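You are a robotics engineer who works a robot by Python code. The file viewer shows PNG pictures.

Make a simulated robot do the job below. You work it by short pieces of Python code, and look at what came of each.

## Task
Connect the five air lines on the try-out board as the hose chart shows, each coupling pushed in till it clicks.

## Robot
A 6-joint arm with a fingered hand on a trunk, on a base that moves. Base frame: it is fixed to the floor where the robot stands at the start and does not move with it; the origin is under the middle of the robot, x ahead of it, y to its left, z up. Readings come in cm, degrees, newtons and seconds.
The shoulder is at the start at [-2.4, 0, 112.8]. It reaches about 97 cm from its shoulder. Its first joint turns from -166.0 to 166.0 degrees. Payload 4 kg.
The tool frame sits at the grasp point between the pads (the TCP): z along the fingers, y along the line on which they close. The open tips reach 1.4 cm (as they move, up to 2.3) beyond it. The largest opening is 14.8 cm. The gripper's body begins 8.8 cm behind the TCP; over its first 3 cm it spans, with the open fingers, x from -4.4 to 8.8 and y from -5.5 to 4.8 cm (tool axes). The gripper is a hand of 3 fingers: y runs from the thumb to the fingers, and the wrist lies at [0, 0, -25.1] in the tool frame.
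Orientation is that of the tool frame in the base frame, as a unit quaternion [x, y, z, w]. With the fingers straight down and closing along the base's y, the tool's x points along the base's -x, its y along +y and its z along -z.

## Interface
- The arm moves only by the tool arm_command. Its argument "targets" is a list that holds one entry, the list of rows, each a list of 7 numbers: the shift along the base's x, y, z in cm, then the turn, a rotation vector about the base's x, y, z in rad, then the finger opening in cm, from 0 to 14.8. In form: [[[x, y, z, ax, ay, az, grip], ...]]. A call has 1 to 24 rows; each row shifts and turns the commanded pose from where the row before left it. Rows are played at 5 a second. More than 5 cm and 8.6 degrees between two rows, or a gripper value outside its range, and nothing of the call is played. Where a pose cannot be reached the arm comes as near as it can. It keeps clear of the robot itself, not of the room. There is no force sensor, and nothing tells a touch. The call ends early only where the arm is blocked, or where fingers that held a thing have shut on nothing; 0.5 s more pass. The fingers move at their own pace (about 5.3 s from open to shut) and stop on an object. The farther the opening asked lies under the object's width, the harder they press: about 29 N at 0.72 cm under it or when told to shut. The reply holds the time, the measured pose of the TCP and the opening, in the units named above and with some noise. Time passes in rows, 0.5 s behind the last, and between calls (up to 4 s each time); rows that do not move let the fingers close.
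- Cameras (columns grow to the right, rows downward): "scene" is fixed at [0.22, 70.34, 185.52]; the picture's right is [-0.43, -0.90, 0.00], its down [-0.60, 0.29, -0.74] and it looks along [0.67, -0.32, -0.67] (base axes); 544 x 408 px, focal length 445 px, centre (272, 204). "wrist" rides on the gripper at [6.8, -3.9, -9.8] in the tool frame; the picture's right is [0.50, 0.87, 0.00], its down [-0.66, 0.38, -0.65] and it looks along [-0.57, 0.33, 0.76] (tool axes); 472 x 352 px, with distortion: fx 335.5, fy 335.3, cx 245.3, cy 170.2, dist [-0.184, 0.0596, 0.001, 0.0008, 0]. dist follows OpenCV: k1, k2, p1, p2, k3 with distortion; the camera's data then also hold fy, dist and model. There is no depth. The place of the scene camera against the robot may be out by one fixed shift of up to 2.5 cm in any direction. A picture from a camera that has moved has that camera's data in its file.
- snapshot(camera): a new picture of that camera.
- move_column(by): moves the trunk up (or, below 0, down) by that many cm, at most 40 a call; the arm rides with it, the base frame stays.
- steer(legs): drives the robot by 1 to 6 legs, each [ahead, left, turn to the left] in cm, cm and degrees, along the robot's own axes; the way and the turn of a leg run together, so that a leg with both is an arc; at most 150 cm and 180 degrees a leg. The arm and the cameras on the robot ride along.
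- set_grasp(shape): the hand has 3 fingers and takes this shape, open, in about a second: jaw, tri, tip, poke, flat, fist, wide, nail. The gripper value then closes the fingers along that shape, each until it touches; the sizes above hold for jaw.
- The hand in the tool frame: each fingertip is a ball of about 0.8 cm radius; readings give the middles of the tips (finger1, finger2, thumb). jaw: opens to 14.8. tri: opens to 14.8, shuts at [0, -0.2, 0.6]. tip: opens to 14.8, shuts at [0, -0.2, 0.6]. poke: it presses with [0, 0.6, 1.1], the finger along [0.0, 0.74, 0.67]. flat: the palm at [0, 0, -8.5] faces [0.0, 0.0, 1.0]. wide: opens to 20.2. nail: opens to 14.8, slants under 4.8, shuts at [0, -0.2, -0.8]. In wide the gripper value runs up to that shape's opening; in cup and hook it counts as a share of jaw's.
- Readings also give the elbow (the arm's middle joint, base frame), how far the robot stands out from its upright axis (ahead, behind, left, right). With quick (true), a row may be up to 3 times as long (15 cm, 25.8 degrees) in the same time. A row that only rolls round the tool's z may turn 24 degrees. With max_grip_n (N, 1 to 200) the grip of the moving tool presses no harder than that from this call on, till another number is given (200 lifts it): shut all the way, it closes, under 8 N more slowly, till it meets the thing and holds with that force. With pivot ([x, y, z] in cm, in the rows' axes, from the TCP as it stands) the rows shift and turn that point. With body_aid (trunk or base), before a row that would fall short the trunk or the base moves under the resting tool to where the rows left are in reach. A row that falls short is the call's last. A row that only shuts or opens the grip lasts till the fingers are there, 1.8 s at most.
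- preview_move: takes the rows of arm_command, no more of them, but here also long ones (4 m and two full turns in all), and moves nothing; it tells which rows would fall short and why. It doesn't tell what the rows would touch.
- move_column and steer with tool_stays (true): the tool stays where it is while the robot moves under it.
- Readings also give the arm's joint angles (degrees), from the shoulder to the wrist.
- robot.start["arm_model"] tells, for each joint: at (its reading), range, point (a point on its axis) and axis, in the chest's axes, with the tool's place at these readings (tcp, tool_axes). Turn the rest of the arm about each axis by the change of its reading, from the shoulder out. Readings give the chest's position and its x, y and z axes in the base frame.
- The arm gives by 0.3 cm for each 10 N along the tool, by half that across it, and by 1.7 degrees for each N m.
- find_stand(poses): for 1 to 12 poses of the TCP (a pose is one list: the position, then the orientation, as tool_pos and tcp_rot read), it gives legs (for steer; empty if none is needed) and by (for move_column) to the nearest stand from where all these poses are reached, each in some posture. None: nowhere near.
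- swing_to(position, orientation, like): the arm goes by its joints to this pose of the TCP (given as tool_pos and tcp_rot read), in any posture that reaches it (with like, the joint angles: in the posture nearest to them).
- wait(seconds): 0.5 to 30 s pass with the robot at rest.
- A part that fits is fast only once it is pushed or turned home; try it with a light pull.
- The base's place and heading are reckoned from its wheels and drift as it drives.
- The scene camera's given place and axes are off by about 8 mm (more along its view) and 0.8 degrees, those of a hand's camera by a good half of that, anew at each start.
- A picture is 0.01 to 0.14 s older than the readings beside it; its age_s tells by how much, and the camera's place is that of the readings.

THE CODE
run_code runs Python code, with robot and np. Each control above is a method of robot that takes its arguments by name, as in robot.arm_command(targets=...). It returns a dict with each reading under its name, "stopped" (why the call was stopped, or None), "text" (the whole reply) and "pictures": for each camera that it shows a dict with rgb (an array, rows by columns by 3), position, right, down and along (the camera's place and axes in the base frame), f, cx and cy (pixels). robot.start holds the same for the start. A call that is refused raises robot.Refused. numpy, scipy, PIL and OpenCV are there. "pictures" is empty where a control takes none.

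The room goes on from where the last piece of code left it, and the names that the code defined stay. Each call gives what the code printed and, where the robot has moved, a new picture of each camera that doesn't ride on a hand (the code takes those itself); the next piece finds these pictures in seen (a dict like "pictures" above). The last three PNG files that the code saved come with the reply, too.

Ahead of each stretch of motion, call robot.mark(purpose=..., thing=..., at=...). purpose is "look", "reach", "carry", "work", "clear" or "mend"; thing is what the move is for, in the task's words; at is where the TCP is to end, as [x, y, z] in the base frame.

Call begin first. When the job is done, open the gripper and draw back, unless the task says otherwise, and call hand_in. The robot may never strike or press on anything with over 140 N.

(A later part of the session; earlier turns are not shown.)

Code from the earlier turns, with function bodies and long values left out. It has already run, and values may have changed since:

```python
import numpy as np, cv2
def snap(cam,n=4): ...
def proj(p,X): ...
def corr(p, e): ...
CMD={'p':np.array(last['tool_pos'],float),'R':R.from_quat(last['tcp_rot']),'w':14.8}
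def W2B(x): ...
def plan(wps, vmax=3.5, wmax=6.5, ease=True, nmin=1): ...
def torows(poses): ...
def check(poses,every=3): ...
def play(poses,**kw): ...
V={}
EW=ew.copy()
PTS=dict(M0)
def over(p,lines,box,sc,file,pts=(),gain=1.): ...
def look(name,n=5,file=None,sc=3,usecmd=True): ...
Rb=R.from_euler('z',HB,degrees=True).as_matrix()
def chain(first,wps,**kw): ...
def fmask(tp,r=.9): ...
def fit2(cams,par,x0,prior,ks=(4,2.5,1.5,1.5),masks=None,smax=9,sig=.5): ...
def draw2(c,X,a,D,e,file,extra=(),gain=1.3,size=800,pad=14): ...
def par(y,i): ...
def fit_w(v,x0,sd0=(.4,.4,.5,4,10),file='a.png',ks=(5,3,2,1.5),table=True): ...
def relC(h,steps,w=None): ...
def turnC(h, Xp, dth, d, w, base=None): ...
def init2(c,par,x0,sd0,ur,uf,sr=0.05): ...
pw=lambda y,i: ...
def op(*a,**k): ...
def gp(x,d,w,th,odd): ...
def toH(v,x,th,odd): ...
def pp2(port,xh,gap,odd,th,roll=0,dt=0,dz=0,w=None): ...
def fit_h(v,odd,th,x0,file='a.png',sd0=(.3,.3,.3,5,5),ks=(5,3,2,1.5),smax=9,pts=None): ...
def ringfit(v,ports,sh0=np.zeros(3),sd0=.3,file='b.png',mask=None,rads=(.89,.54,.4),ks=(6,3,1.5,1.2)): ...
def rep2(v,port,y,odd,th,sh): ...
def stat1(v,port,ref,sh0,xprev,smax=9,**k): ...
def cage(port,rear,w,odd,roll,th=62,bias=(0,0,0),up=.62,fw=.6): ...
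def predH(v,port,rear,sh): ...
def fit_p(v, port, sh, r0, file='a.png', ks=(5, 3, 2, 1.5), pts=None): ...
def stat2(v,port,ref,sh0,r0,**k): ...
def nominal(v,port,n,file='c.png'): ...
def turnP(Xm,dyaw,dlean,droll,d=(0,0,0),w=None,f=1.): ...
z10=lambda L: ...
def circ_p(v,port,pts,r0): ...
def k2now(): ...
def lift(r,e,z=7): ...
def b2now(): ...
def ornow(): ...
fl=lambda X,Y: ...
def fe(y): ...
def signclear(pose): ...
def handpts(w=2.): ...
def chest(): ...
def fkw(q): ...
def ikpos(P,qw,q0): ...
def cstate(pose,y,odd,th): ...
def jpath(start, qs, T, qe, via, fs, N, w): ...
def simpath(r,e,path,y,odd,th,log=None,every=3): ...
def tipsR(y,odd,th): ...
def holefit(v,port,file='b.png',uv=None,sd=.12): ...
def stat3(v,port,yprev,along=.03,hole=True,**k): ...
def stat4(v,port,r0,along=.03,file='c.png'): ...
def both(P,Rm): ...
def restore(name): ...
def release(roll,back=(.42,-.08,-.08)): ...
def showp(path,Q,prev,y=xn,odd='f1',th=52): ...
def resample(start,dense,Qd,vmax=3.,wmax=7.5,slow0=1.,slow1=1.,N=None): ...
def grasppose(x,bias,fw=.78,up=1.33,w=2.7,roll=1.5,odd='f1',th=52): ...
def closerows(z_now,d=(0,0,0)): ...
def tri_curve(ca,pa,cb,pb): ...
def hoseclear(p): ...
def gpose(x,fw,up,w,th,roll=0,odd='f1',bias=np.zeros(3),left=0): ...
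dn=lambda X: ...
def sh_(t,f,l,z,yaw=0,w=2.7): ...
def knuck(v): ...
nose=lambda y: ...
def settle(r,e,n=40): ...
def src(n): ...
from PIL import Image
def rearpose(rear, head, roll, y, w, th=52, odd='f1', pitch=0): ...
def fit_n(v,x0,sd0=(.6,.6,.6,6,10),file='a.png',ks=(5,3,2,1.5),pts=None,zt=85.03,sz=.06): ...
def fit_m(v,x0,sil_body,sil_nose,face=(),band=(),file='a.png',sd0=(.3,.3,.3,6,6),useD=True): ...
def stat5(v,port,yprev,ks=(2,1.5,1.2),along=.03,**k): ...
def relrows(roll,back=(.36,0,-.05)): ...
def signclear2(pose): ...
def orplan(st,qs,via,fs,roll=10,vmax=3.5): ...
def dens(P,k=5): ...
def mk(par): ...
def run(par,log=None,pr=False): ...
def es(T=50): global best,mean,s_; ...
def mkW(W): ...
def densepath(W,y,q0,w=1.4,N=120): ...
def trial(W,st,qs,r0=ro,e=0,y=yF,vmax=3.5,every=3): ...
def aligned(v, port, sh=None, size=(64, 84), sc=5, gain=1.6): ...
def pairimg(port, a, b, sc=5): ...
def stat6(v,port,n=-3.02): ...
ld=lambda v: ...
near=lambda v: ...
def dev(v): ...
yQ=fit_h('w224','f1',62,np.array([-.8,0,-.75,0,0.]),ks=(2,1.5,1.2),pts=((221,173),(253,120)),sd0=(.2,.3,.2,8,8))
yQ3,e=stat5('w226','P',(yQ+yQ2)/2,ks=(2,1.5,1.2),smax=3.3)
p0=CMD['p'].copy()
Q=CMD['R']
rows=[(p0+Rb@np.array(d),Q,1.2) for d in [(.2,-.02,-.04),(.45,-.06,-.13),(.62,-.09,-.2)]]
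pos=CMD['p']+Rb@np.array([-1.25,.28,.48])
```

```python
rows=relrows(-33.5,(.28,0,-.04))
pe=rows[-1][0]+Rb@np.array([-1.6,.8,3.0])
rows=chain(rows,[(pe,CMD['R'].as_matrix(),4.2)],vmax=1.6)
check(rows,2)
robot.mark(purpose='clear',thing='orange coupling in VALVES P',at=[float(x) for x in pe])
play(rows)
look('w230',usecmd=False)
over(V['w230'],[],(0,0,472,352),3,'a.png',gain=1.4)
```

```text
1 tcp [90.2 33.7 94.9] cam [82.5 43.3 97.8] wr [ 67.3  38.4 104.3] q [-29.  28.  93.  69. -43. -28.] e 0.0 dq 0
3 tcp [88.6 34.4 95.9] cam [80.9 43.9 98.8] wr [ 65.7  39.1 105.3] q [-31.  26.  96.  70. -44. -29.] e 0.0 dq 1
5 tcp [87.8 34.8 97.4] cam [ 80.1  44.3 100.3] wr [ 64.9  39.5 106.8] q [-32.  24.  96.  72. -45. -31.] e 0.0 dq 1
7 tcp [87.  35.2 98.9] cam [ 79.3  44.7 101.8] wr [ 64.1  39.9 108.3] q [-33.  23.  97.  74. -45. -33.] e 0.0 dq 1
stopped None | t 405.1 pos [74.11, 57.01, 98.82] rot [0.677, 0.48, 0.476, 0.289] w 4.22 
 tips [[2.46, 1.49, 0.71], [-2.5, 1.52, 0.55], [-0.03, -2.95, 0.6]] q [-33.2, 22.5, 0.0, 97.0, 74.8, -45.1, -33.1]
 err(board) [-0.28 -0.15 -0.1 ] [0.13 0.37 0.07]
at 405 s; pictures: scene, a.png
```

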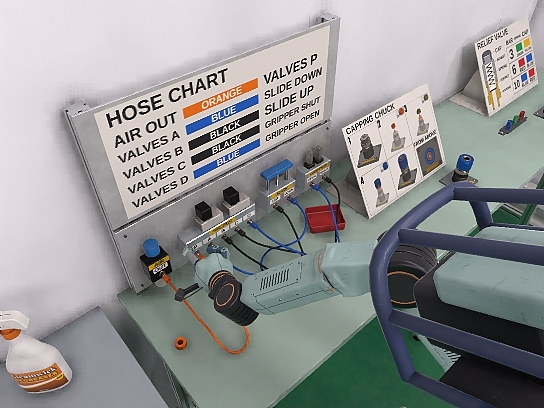

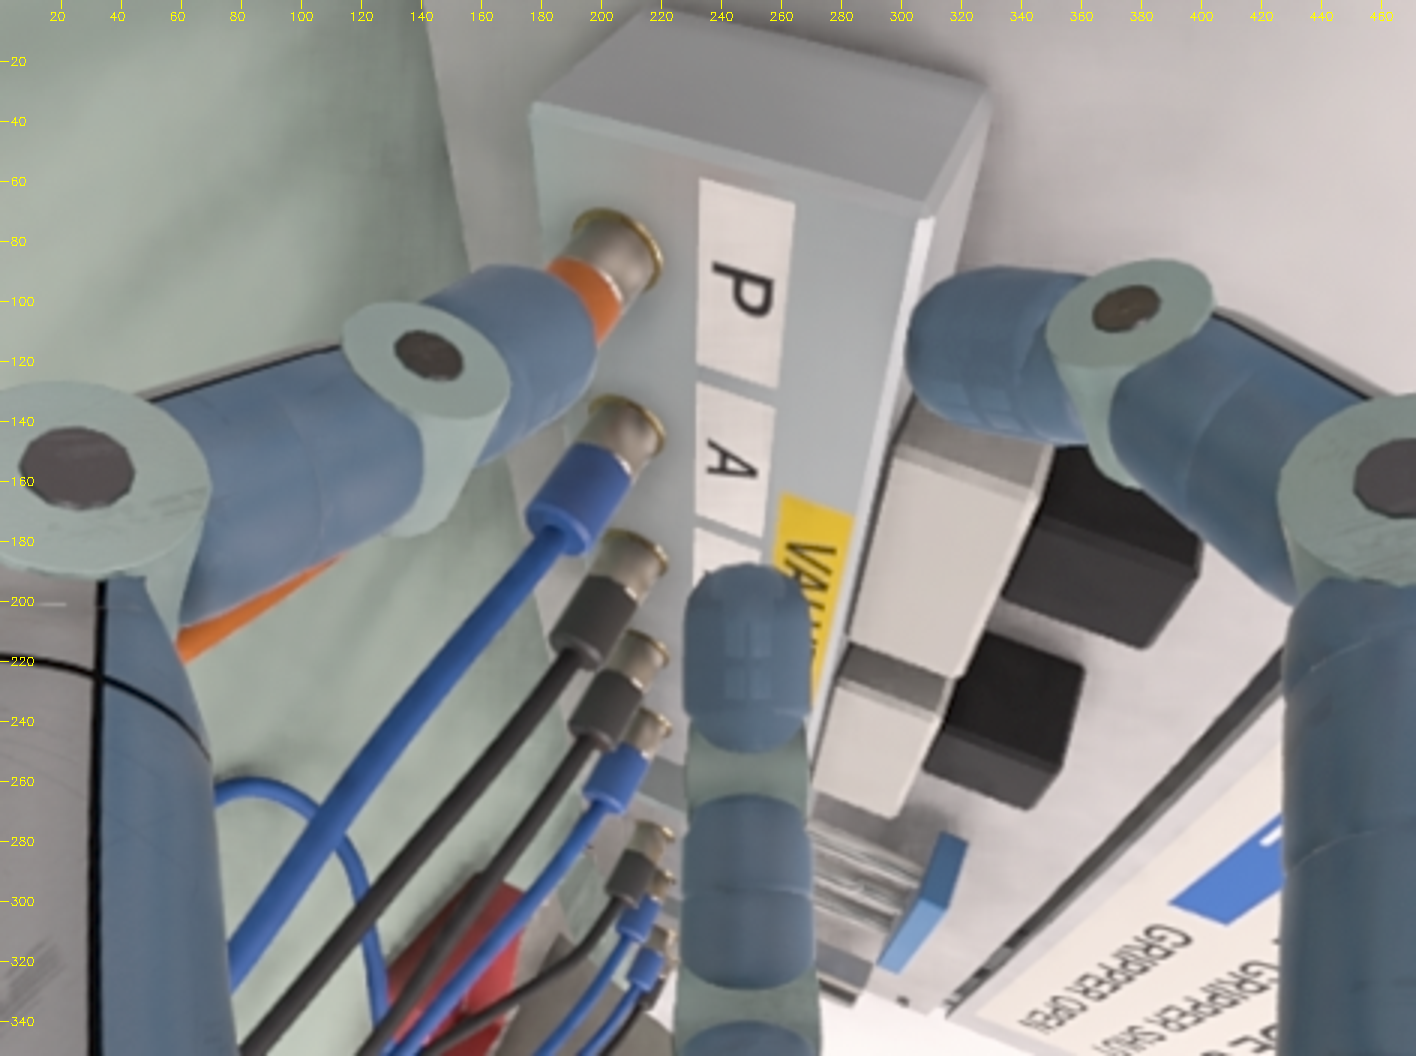

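```python
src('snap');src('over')
fr=[robot.snapshot(camera='wrist')['pictures']['wrist']['rgb'].astype(float) for i in range(10)]
c=dict(V['w230']);c['rgb']=np.mean(fr,0).astype(np.uint8)
over(c,[],(165,60,235,230),7,'a.png',gain=1.5)
over(c,[],(180,200,235,340),9,'b.png',gain=1.5)
```

```text
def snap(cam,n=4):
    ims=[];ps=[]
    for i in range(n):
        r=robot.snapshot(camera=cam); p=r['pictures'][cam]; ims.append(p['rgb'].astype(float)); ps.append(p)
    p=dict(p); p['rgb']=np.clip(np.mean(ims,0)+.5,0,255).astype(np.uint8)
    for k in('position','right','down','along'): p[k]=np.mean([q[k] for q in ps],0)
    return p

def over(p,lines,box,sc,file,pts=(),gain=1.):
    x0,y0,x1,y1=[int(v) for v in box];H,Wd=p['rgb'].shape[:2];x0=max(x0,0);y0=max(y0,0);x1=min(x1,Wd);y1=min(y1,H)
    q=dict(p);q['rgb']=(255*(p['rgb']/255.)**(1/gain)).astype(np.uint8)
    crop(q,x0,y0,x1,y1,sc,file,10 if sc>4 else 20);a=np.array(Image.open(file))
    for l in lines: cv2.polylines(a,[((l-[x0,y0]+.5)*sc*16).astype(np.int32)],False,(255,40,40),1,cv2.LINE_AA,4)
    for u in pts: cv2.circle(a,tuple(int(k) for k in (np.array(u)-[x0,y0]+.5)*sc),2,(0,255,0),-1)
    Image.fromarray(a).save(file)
at 405 s; pictures: a.png, b.png
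```

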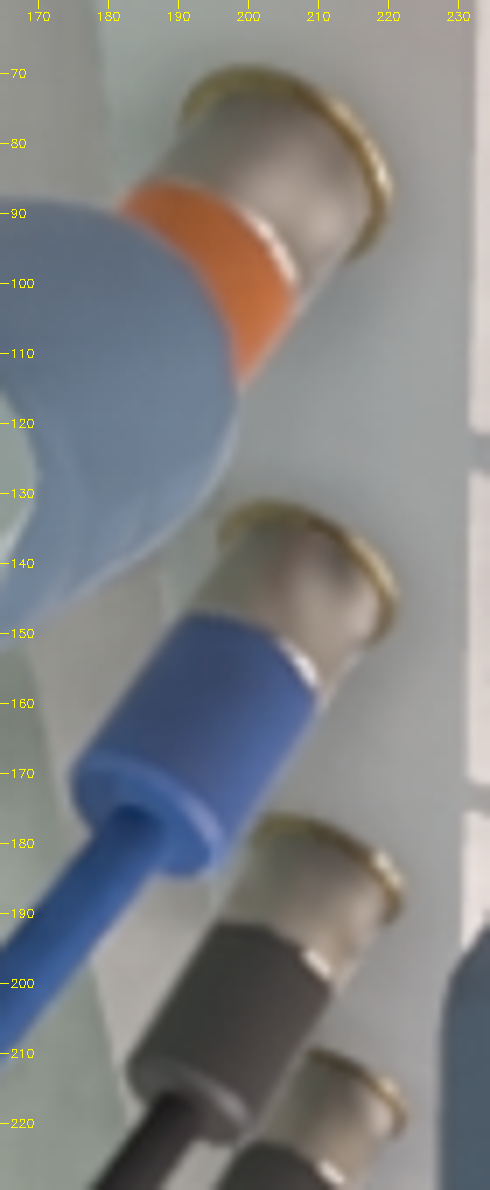

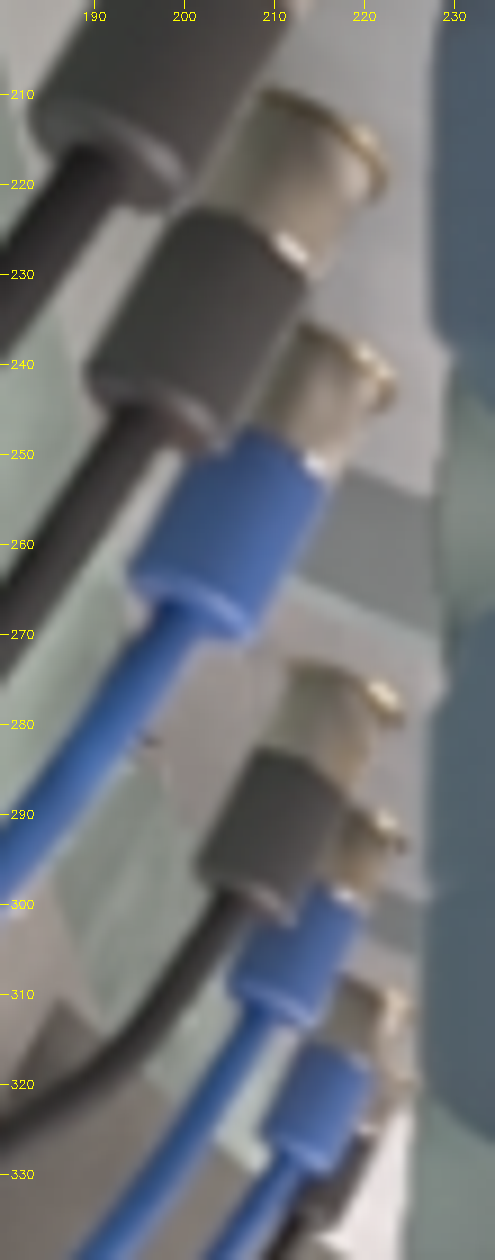

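```python
out=[]
for port,i0 in [('UP',41),('DOWN',73),('SHUT',118),('OPEN',178),('OUT',209)]:
    L=[]
    for i in range(i0,231):
        v='w%d'%i
        if v not in V: continue
        c=corr(V[v],EW);d=PTS[port]-c['position'];r_=np.linalg.norm(d)
        if d@np.array(c['along'])/r_<.7: continue
        u=proj(c,PTS[port][None])[0]
        if 12<u[0]<460 and 12<u[1]<340:
            ry=W2B(d)/r_;L.append((np.sqrt(1-ry[0]**2)/r_*335,v,r_))
    L.sort(reverse=True);print(port,[(v,round(s,1)) for s,v,_ in L[:30]])
```

```text
UP [('w155', np.float64(21.9)), ('w154', np.float64(17.8)), ('w152', np.float64(16.8)), ('w151', np.float64(16.8)), ('w162', np.float64(16.4)), ('w163', np.float64(16.2)), ('w150', np.float64(16.1)), ('w161', np.float64(16.0)), ('w149', np.float64(15.8)), ('w160', np.float64(15.4)), ('w148', np.float64(15.1)), ('w159', np.float64(14.9)), ('w158', np.float64(14.7)), ('w164', np.float64(14.6)), ('w130', np.float64(13.7)), ('w131', np.float64(13.6)), ('w129', np.float64(13.5)), ('w128', np.float64(13.1)), ('w127', np.float64(12.9)), ('w62', np.float64(12.3)), ('w126', np.float64(12.2)), ('w121', np.float64(11.7)), ('w122', np.float64(11.7)), ('w61', np.float64(11.2)), ('w60', np.float64(11.2)), ('w59', np.float64(10.4)), ('w88', np.float64(9.8)), ('w87', np.float64(9.8)), ('w86', np.float64(9.7)), ('w94', np.float64(9.7))]
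DOWN [('w154', np.float64(15.3)), ('w164', np.float64(13.1)), ('w130', np.float64(11.6)), ('w131', np.float64(11.6)), ('w129', np.float64(11.5)), ('w128', np.float64(11.3)), ('w127', np.float64(11.1)), ('w126', np.float64(10.7)), ('w121', np.float64(10.1)), ('w122', np.float64(10.1)), ('w88', np.float64(8.6)), ('w87', np.float64(8.5)), ('w86', np.float64(8.5)), ('w94', np.float64(8.5)), ('w95', np.float64(8.5)), ('w93', np.float64(8.4)), ('w92', np.float64(8.4)), ('w90', np.float64(8.4)), ('w85', np.float64(8.4)), ('w91', np.float64(8.4)), ('w97', np.float64(8.4)), ('w98', np.float64(8.4)), ('w89', np.float64(8.4)), ('w96', np.float64(8.4)), ('w84', np.float64(8.3)), ('w229', np.float64(7.5)), ('w228', np.float64(7.5)), ('w227', np.float64(7.5)), ('w220', np.float64(7.5)), ('w223', np.float64(7.5))]
SHUT [('w176', np.float64(16.7)), ('w172', np.float64(16.5)), ('w177', np.float64(16.5)), ('w175', np.float64(16.4)), ('w171', np.float64(16.3)), ('w174', np.float64(16.1)), ('w170', np.float64(15.9)), ('w173', np.float64(15.8)), ('w169', np.float64(15.2)), ('w168', np.float64(14.8)), ('w178', np.float64(14.6)), ('w121', np.float64(7.2)), ('w122', np.float64(7.2)), ('w223', np.float64(5.6)), ('w220', np.float64(5.6)), ('w222', np.float64(5.6)), ('w221', np.float64(5.6)), ('w226', np.float64(5.6)), ('w219', np.float64(5.6)), ('w218', np.float64(5.6)), ('w225', np.float64(5.6)), ('w217', np.float64(5.6)), ('w216', np.float64(5.6)), ('w215', np.float64(5.6)), ('w224', np.float64(5.6)), ('w214', np.float64(5.5)), ('w213', np.float64(5.5)), ('w230', np.float64(5.4))]
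OPEN [('w178', np.float64(16.1)), ('w229', np.float64(6.2)), ('w228', np.float64(6.2)), ('w227', np.float64(6.2)), ('w223', np.float64(6.2)), ('w220', np.float64(6.2)), ('w222', np.float64(6.2)), ('w221', np.float64(6.2)), ('w219', np.float64(6.2)), ('w226', np.float64(6.2)), ('w218', np.float64(6.2)), ('w217', np.float64(6.2)), ('w225', np.float64(6.2)), ('w216', np.float64(6.1)), ('w215', np.float64(6.1)), ('w224', np.float64(6.1)), ('w214', np.float64(6.1)), ('w213', np.float64(6.0)), ('w230', np.float64(5.9))]
OUT [('w209', np.float64(15.1))]
at 405 s; pictures: none, as the robot has not moved
```

```python
sets=[[('w155','UP'),('w154','UP'),('w164','UP'),('w154','DOWN')],[('w164','DOWN'),('w178','SHUT'),('w178','OPEN'),('w209','OUT')]]
Image.fromarray(np.vstack([np.hstack([aligned(v,p,size=(64,92),sc=5,gain=1.4) for v,p in s]) for s in sets])).save('a.png')
```

```text
at 405 s; pictures: a.png
```

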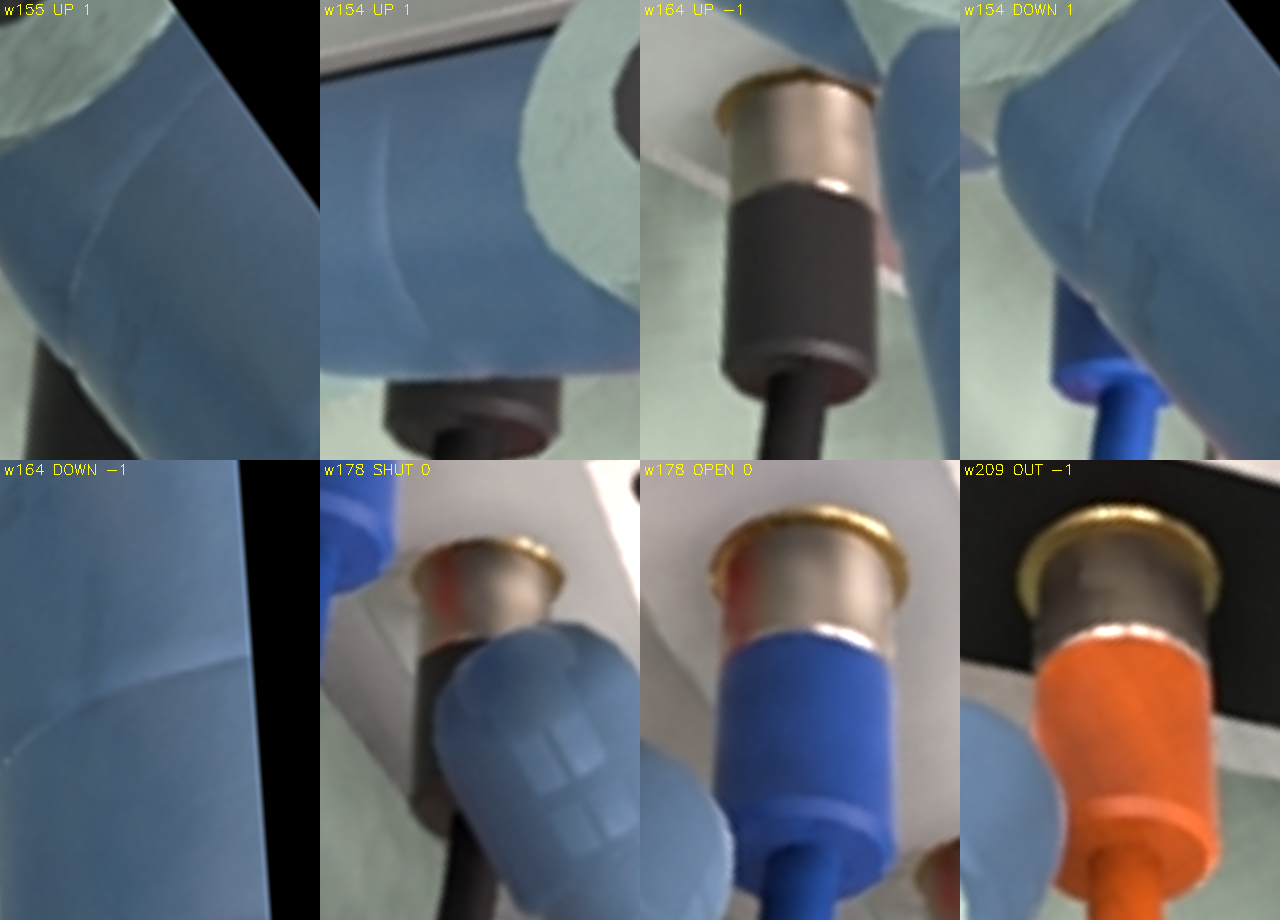

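```python
vs=['w130','w127','w126','w121','w122','w88','w94','w90','w98','w84','w229','w224','w217','w213','w230']
ims=[aligned(v,'DOWN',size=(44,64),sc=6,gain=1.4) for v in vs]
Image.fromarray(np.vstack([np.hstack(ims[i:i+5]) for i in (0,5,10)])).save('a.png')
```

```text
at 405 s; pictures: a.png
```

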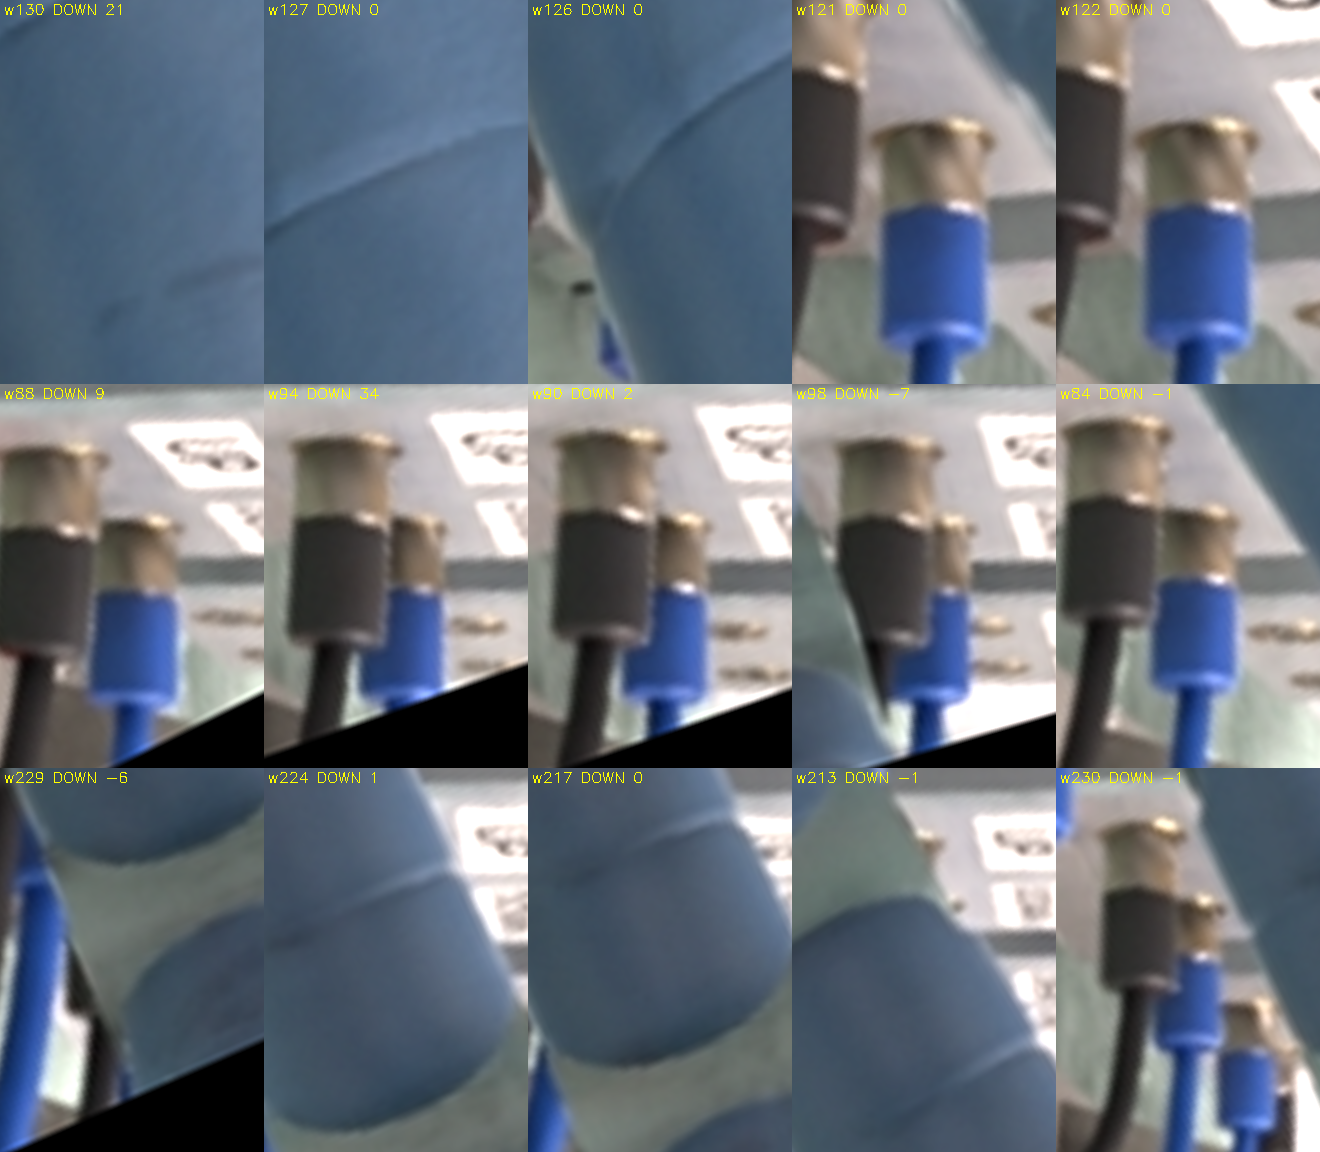

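```python
pm=CMD['p']+Rb@np.array([-4,0,4.5]);pe=CMD['p']+Rb@np.array([-18,-3,14.])
rows=plan([(pm,CMD['R'].as_matrix(),5.2),(pe,CMD['R'].as_matrix(),9.0)],vmax=3.0)
check(rows,3)
pv=robot.preview_move(targets=[torows(rows)]);print(pv['text'] if isinstance(pv,dict) and 'text' in pv else pv)
```

```text
2 tcp [ 82.3  35.2 104. ] cam [ 74.6  44.7 106.8] wr [ 59.5  39.9 113.4] q [-37.  14. 102.  80. -48. -38.] e 0.0 dq 3
5 tcp [ 76.4  34.4 108.8] cam [ 68.7  43.9 111.6] wr [ 53.5  39.1 118.1] q [-42.   4. 109.  85. -52. -43.] e 0.0 dq 3
8 tcp [ 70.1  32.6 112.5] cam [ 62.4  42.1 115.3] wr [ 47.2  37.3 121.8] q [-47.  -6. 117.  89. -57. -47.] e 0.0 dq 3
9 tcp [ 69.   32.2 112.9] cam [ 61.3  41.7 115.8] wr [ 46.1  36.9 122.3] q [-48.  -8. 118.  90. -58. -47.] e 0.0 dq 2
every row is in reach
fingertips at the last pose, as now bent (base frame): [[58.9, 51.1, 114.9], [58.5, 46.5, 113.0], [57.0, 50.4, 110.2]]
at 405 s; pictures: scene
```

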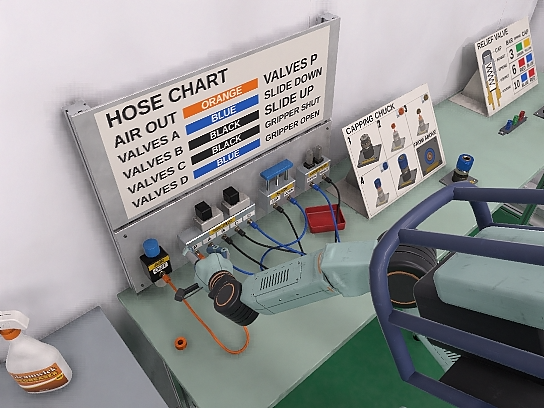

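```python
pm=CMD['p']+Rb@np.array([-4,1.2,4.5]);pe=CMD['p']+Rb@np.array([-19,5.5,13.])
rows=plan([(pm,CMD['R'].as_matrix(),5.2),(pe,CMD['R'].as_matrix(),9.0)],vmax=3.0)
check(rows,3)
pv=robot.preview_move(targets=[torows(rows)]);print(pv['text'])
assert 'every row is in reach' in pv['text']
robot.mark(purpose='clear',thing='the try-out board and its air lines',at=[float(x) for x in pe])
play(rows)
look('w231',usecmd=False)
over(V['w231'],[],(0,0,472,352),3,'a.png',gain=1.3)
sF=snap('scene',10)
over(sF,[],(90,40,380,380),4,'b.png',gain=1.1)
over(sF,[],(180,140,360,290),7,'c.png',gain=1.1)
```

```text
2 tcp [ 82.4  36.6 103.9] cam [ 74.7  46.1 106.7] wr [ 59.5  41.3 113.3] q [-38.  15. 101.  81. -49. -39.] e 0.0 dq 3
5 tcp [ 76.1  38.4 108.4] cam [ 68.5  47.9 111.2] wr [ 53.3  43.1 117.7] q [-46.   8. 105.  87. -56. -43.] e 0.0 dq 3
8 tcp [ 69.2  40.4 111.6] cam [ 61.5  49.9 114.4] wr [ 46.4  45.  120.9] q [-56.   3. 109.  92. -65. -45.] e 0.0 dq 4
9 tcp [ 68.   40.7 111.9] cam [ 60.3  50.2 114.8] wr [ 45.1  45.4 121.3] q [-58.   2. 109.  92. -66. -45.] e 0.0 dq 2
every row is in reach
fingertips at the last pose, as now bent (base frame): [[55.6, 59.0, 113.9], [55.2, 54.4, 112.1], [53.8, 58.4, 109.2]]
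stopped None | t 407.6 pos [54.29, 57.32, 112.04] rot [0.677, 0.48, 0.477, 0.29] w 8.9 
 tips [[4.68, 2.59, 0.67], [-4.58, 2.59, 0.61], [0.07, -5.2, 0.62]] q [-58.1, 1.6, 0.0, 109.6, 92.7, -66.7, -45.6]
 err(board) [-0.29 -0.04  0.12] [0.07 0.25 0.05]
at 408 s; pictures: scene, a.png, b.png, c.png
```

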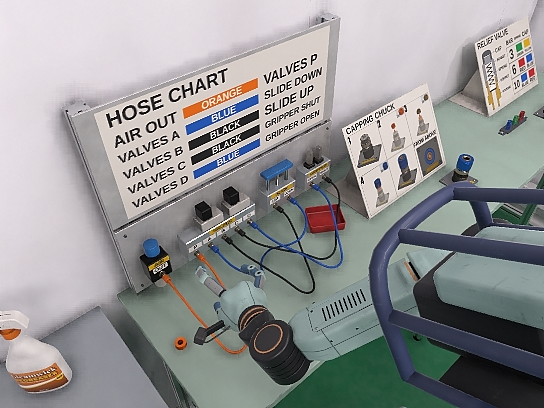

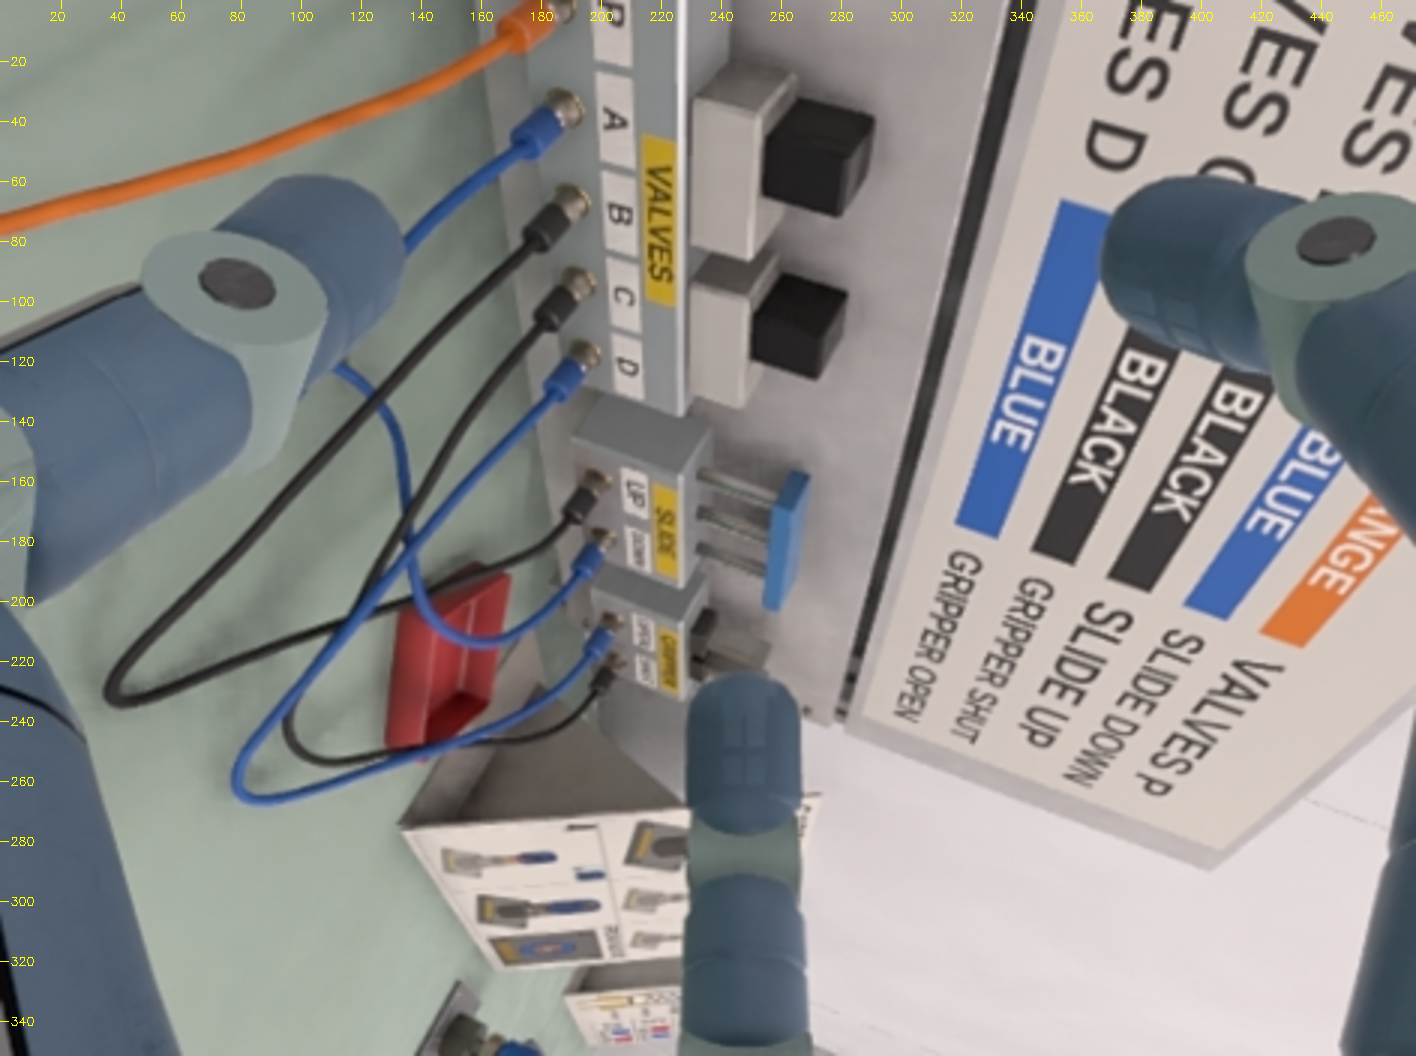

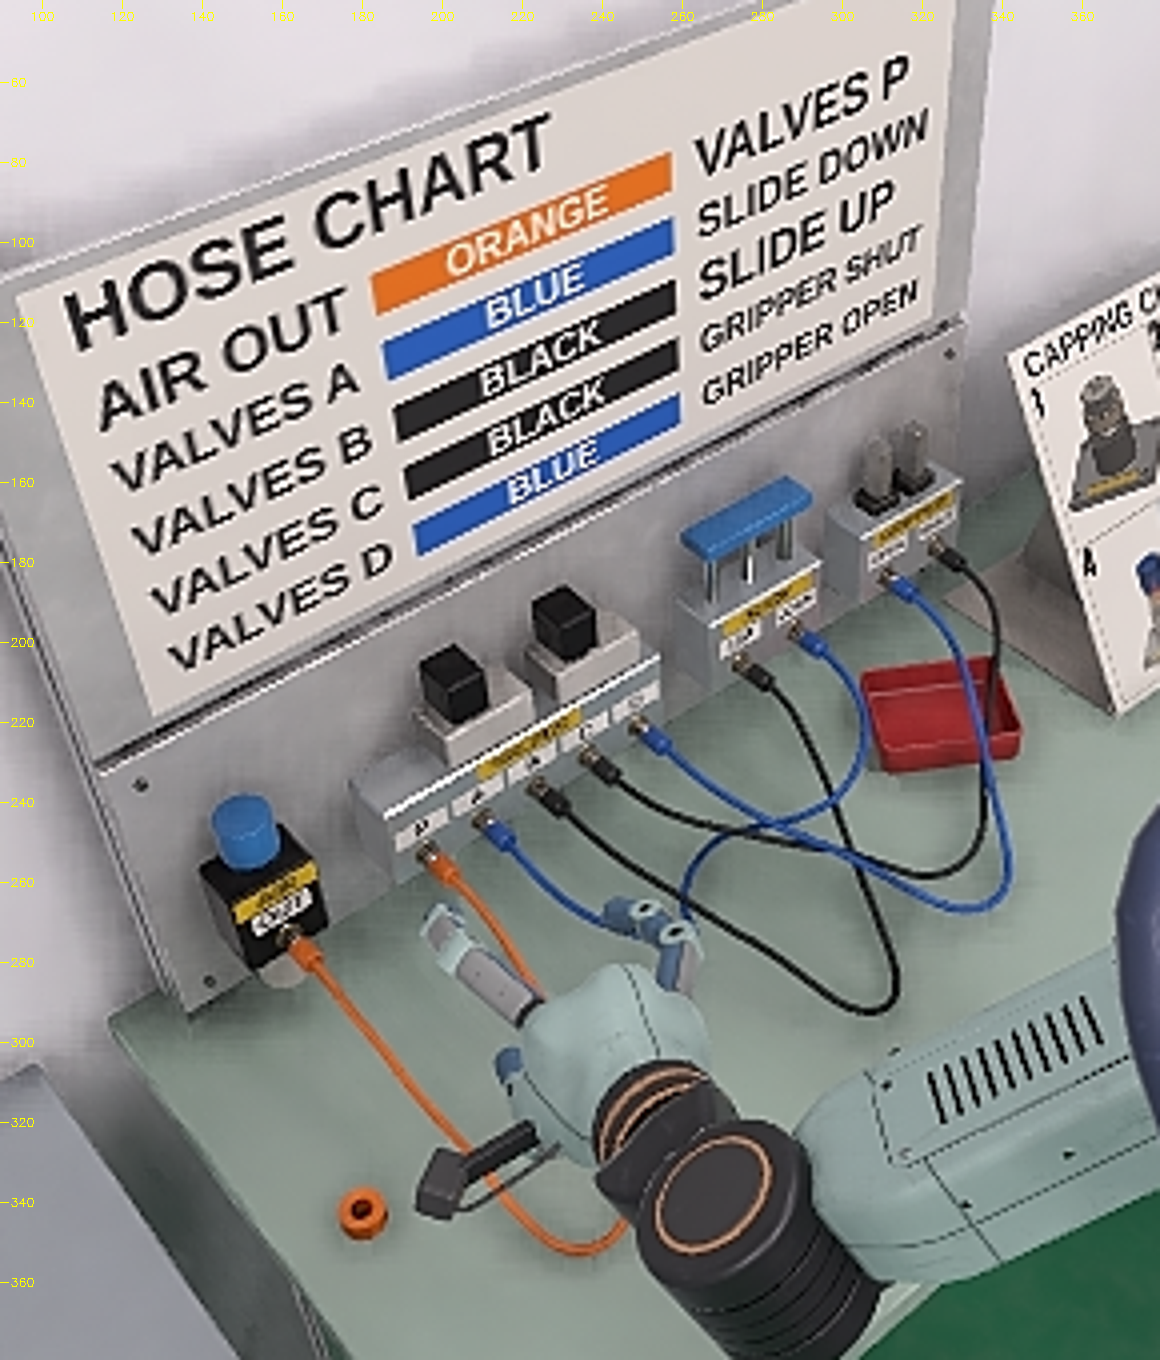

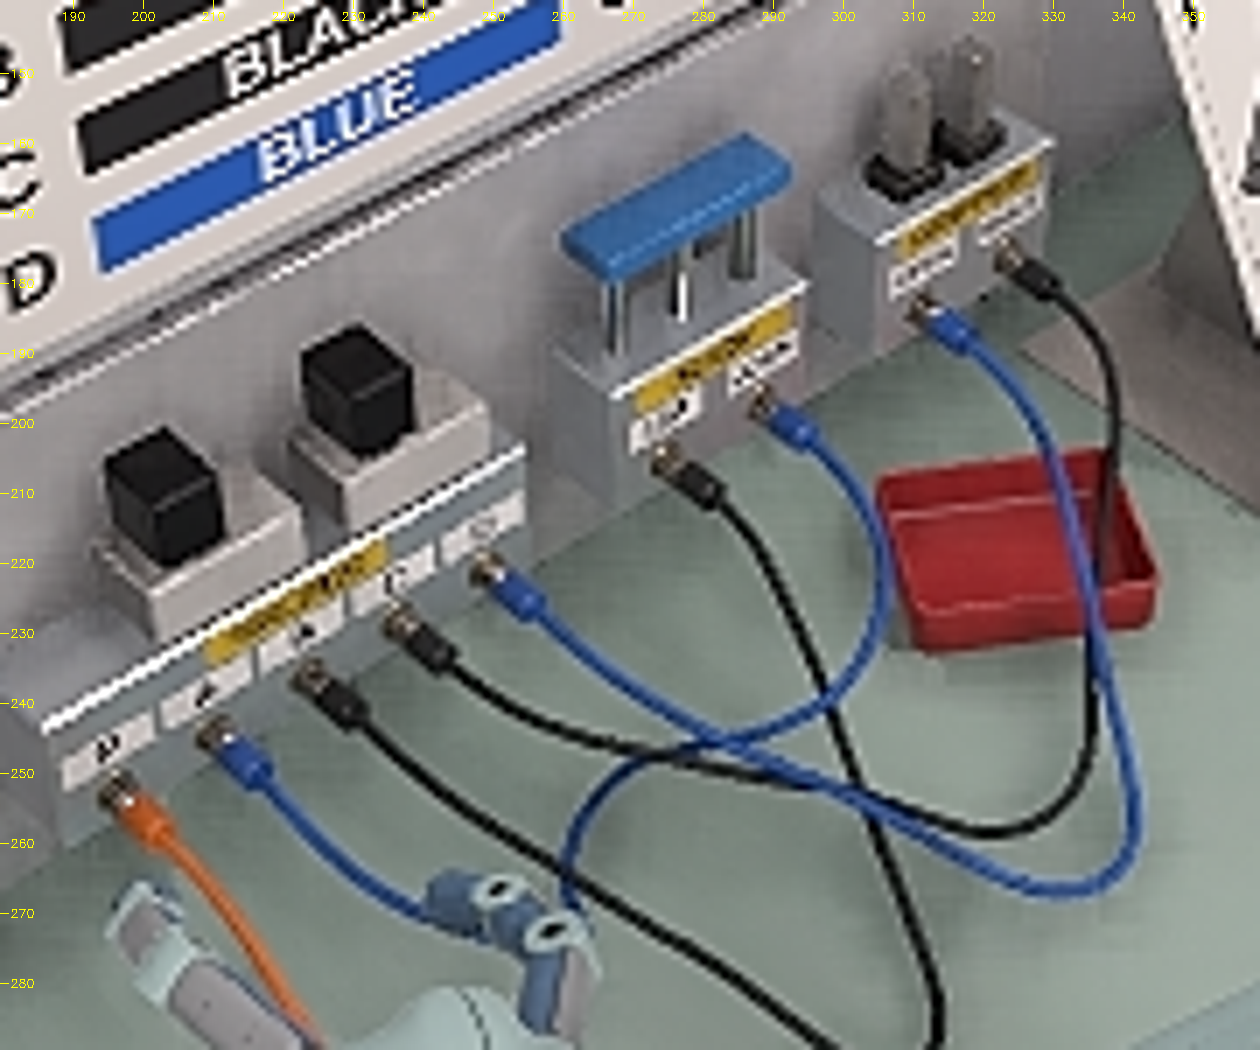

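```python
s0=robot.start['pictures']['scene']['rgb']
Image.fromarray(np.hstack([s0,sF['rgb']])).resize((1632,612),Image.BICUBIC).save('a.png')
d=np.abs(s0.astype(float)*sF['rgb'].mean()/s0.mean()-sF['rgb']).max(2)
Image.fromarray(np.clip(d*3,0,255).astype(np.uint8)).resize((1088,816),Image.BICUBIC).save('b.png')
```

```text
at 408 s; pictures: a.png, b.png
```

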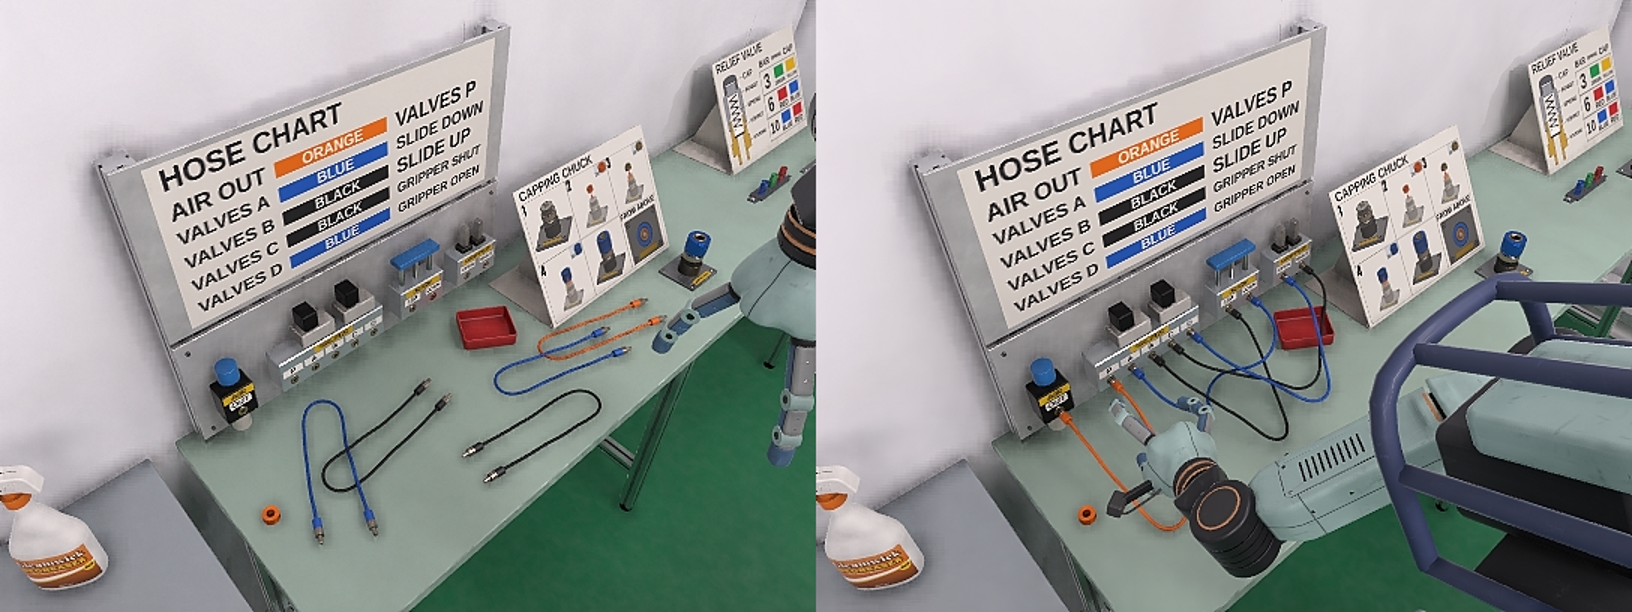

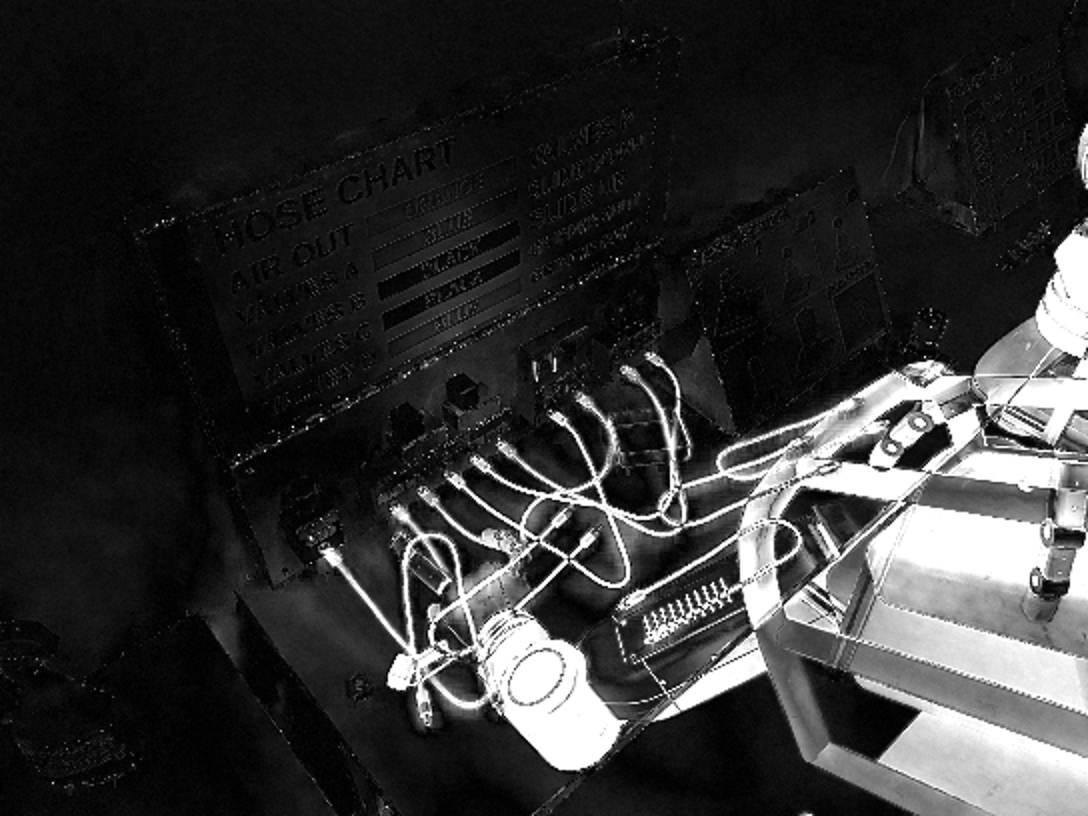

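Request:
hand_in()

```text
Handed in.
```

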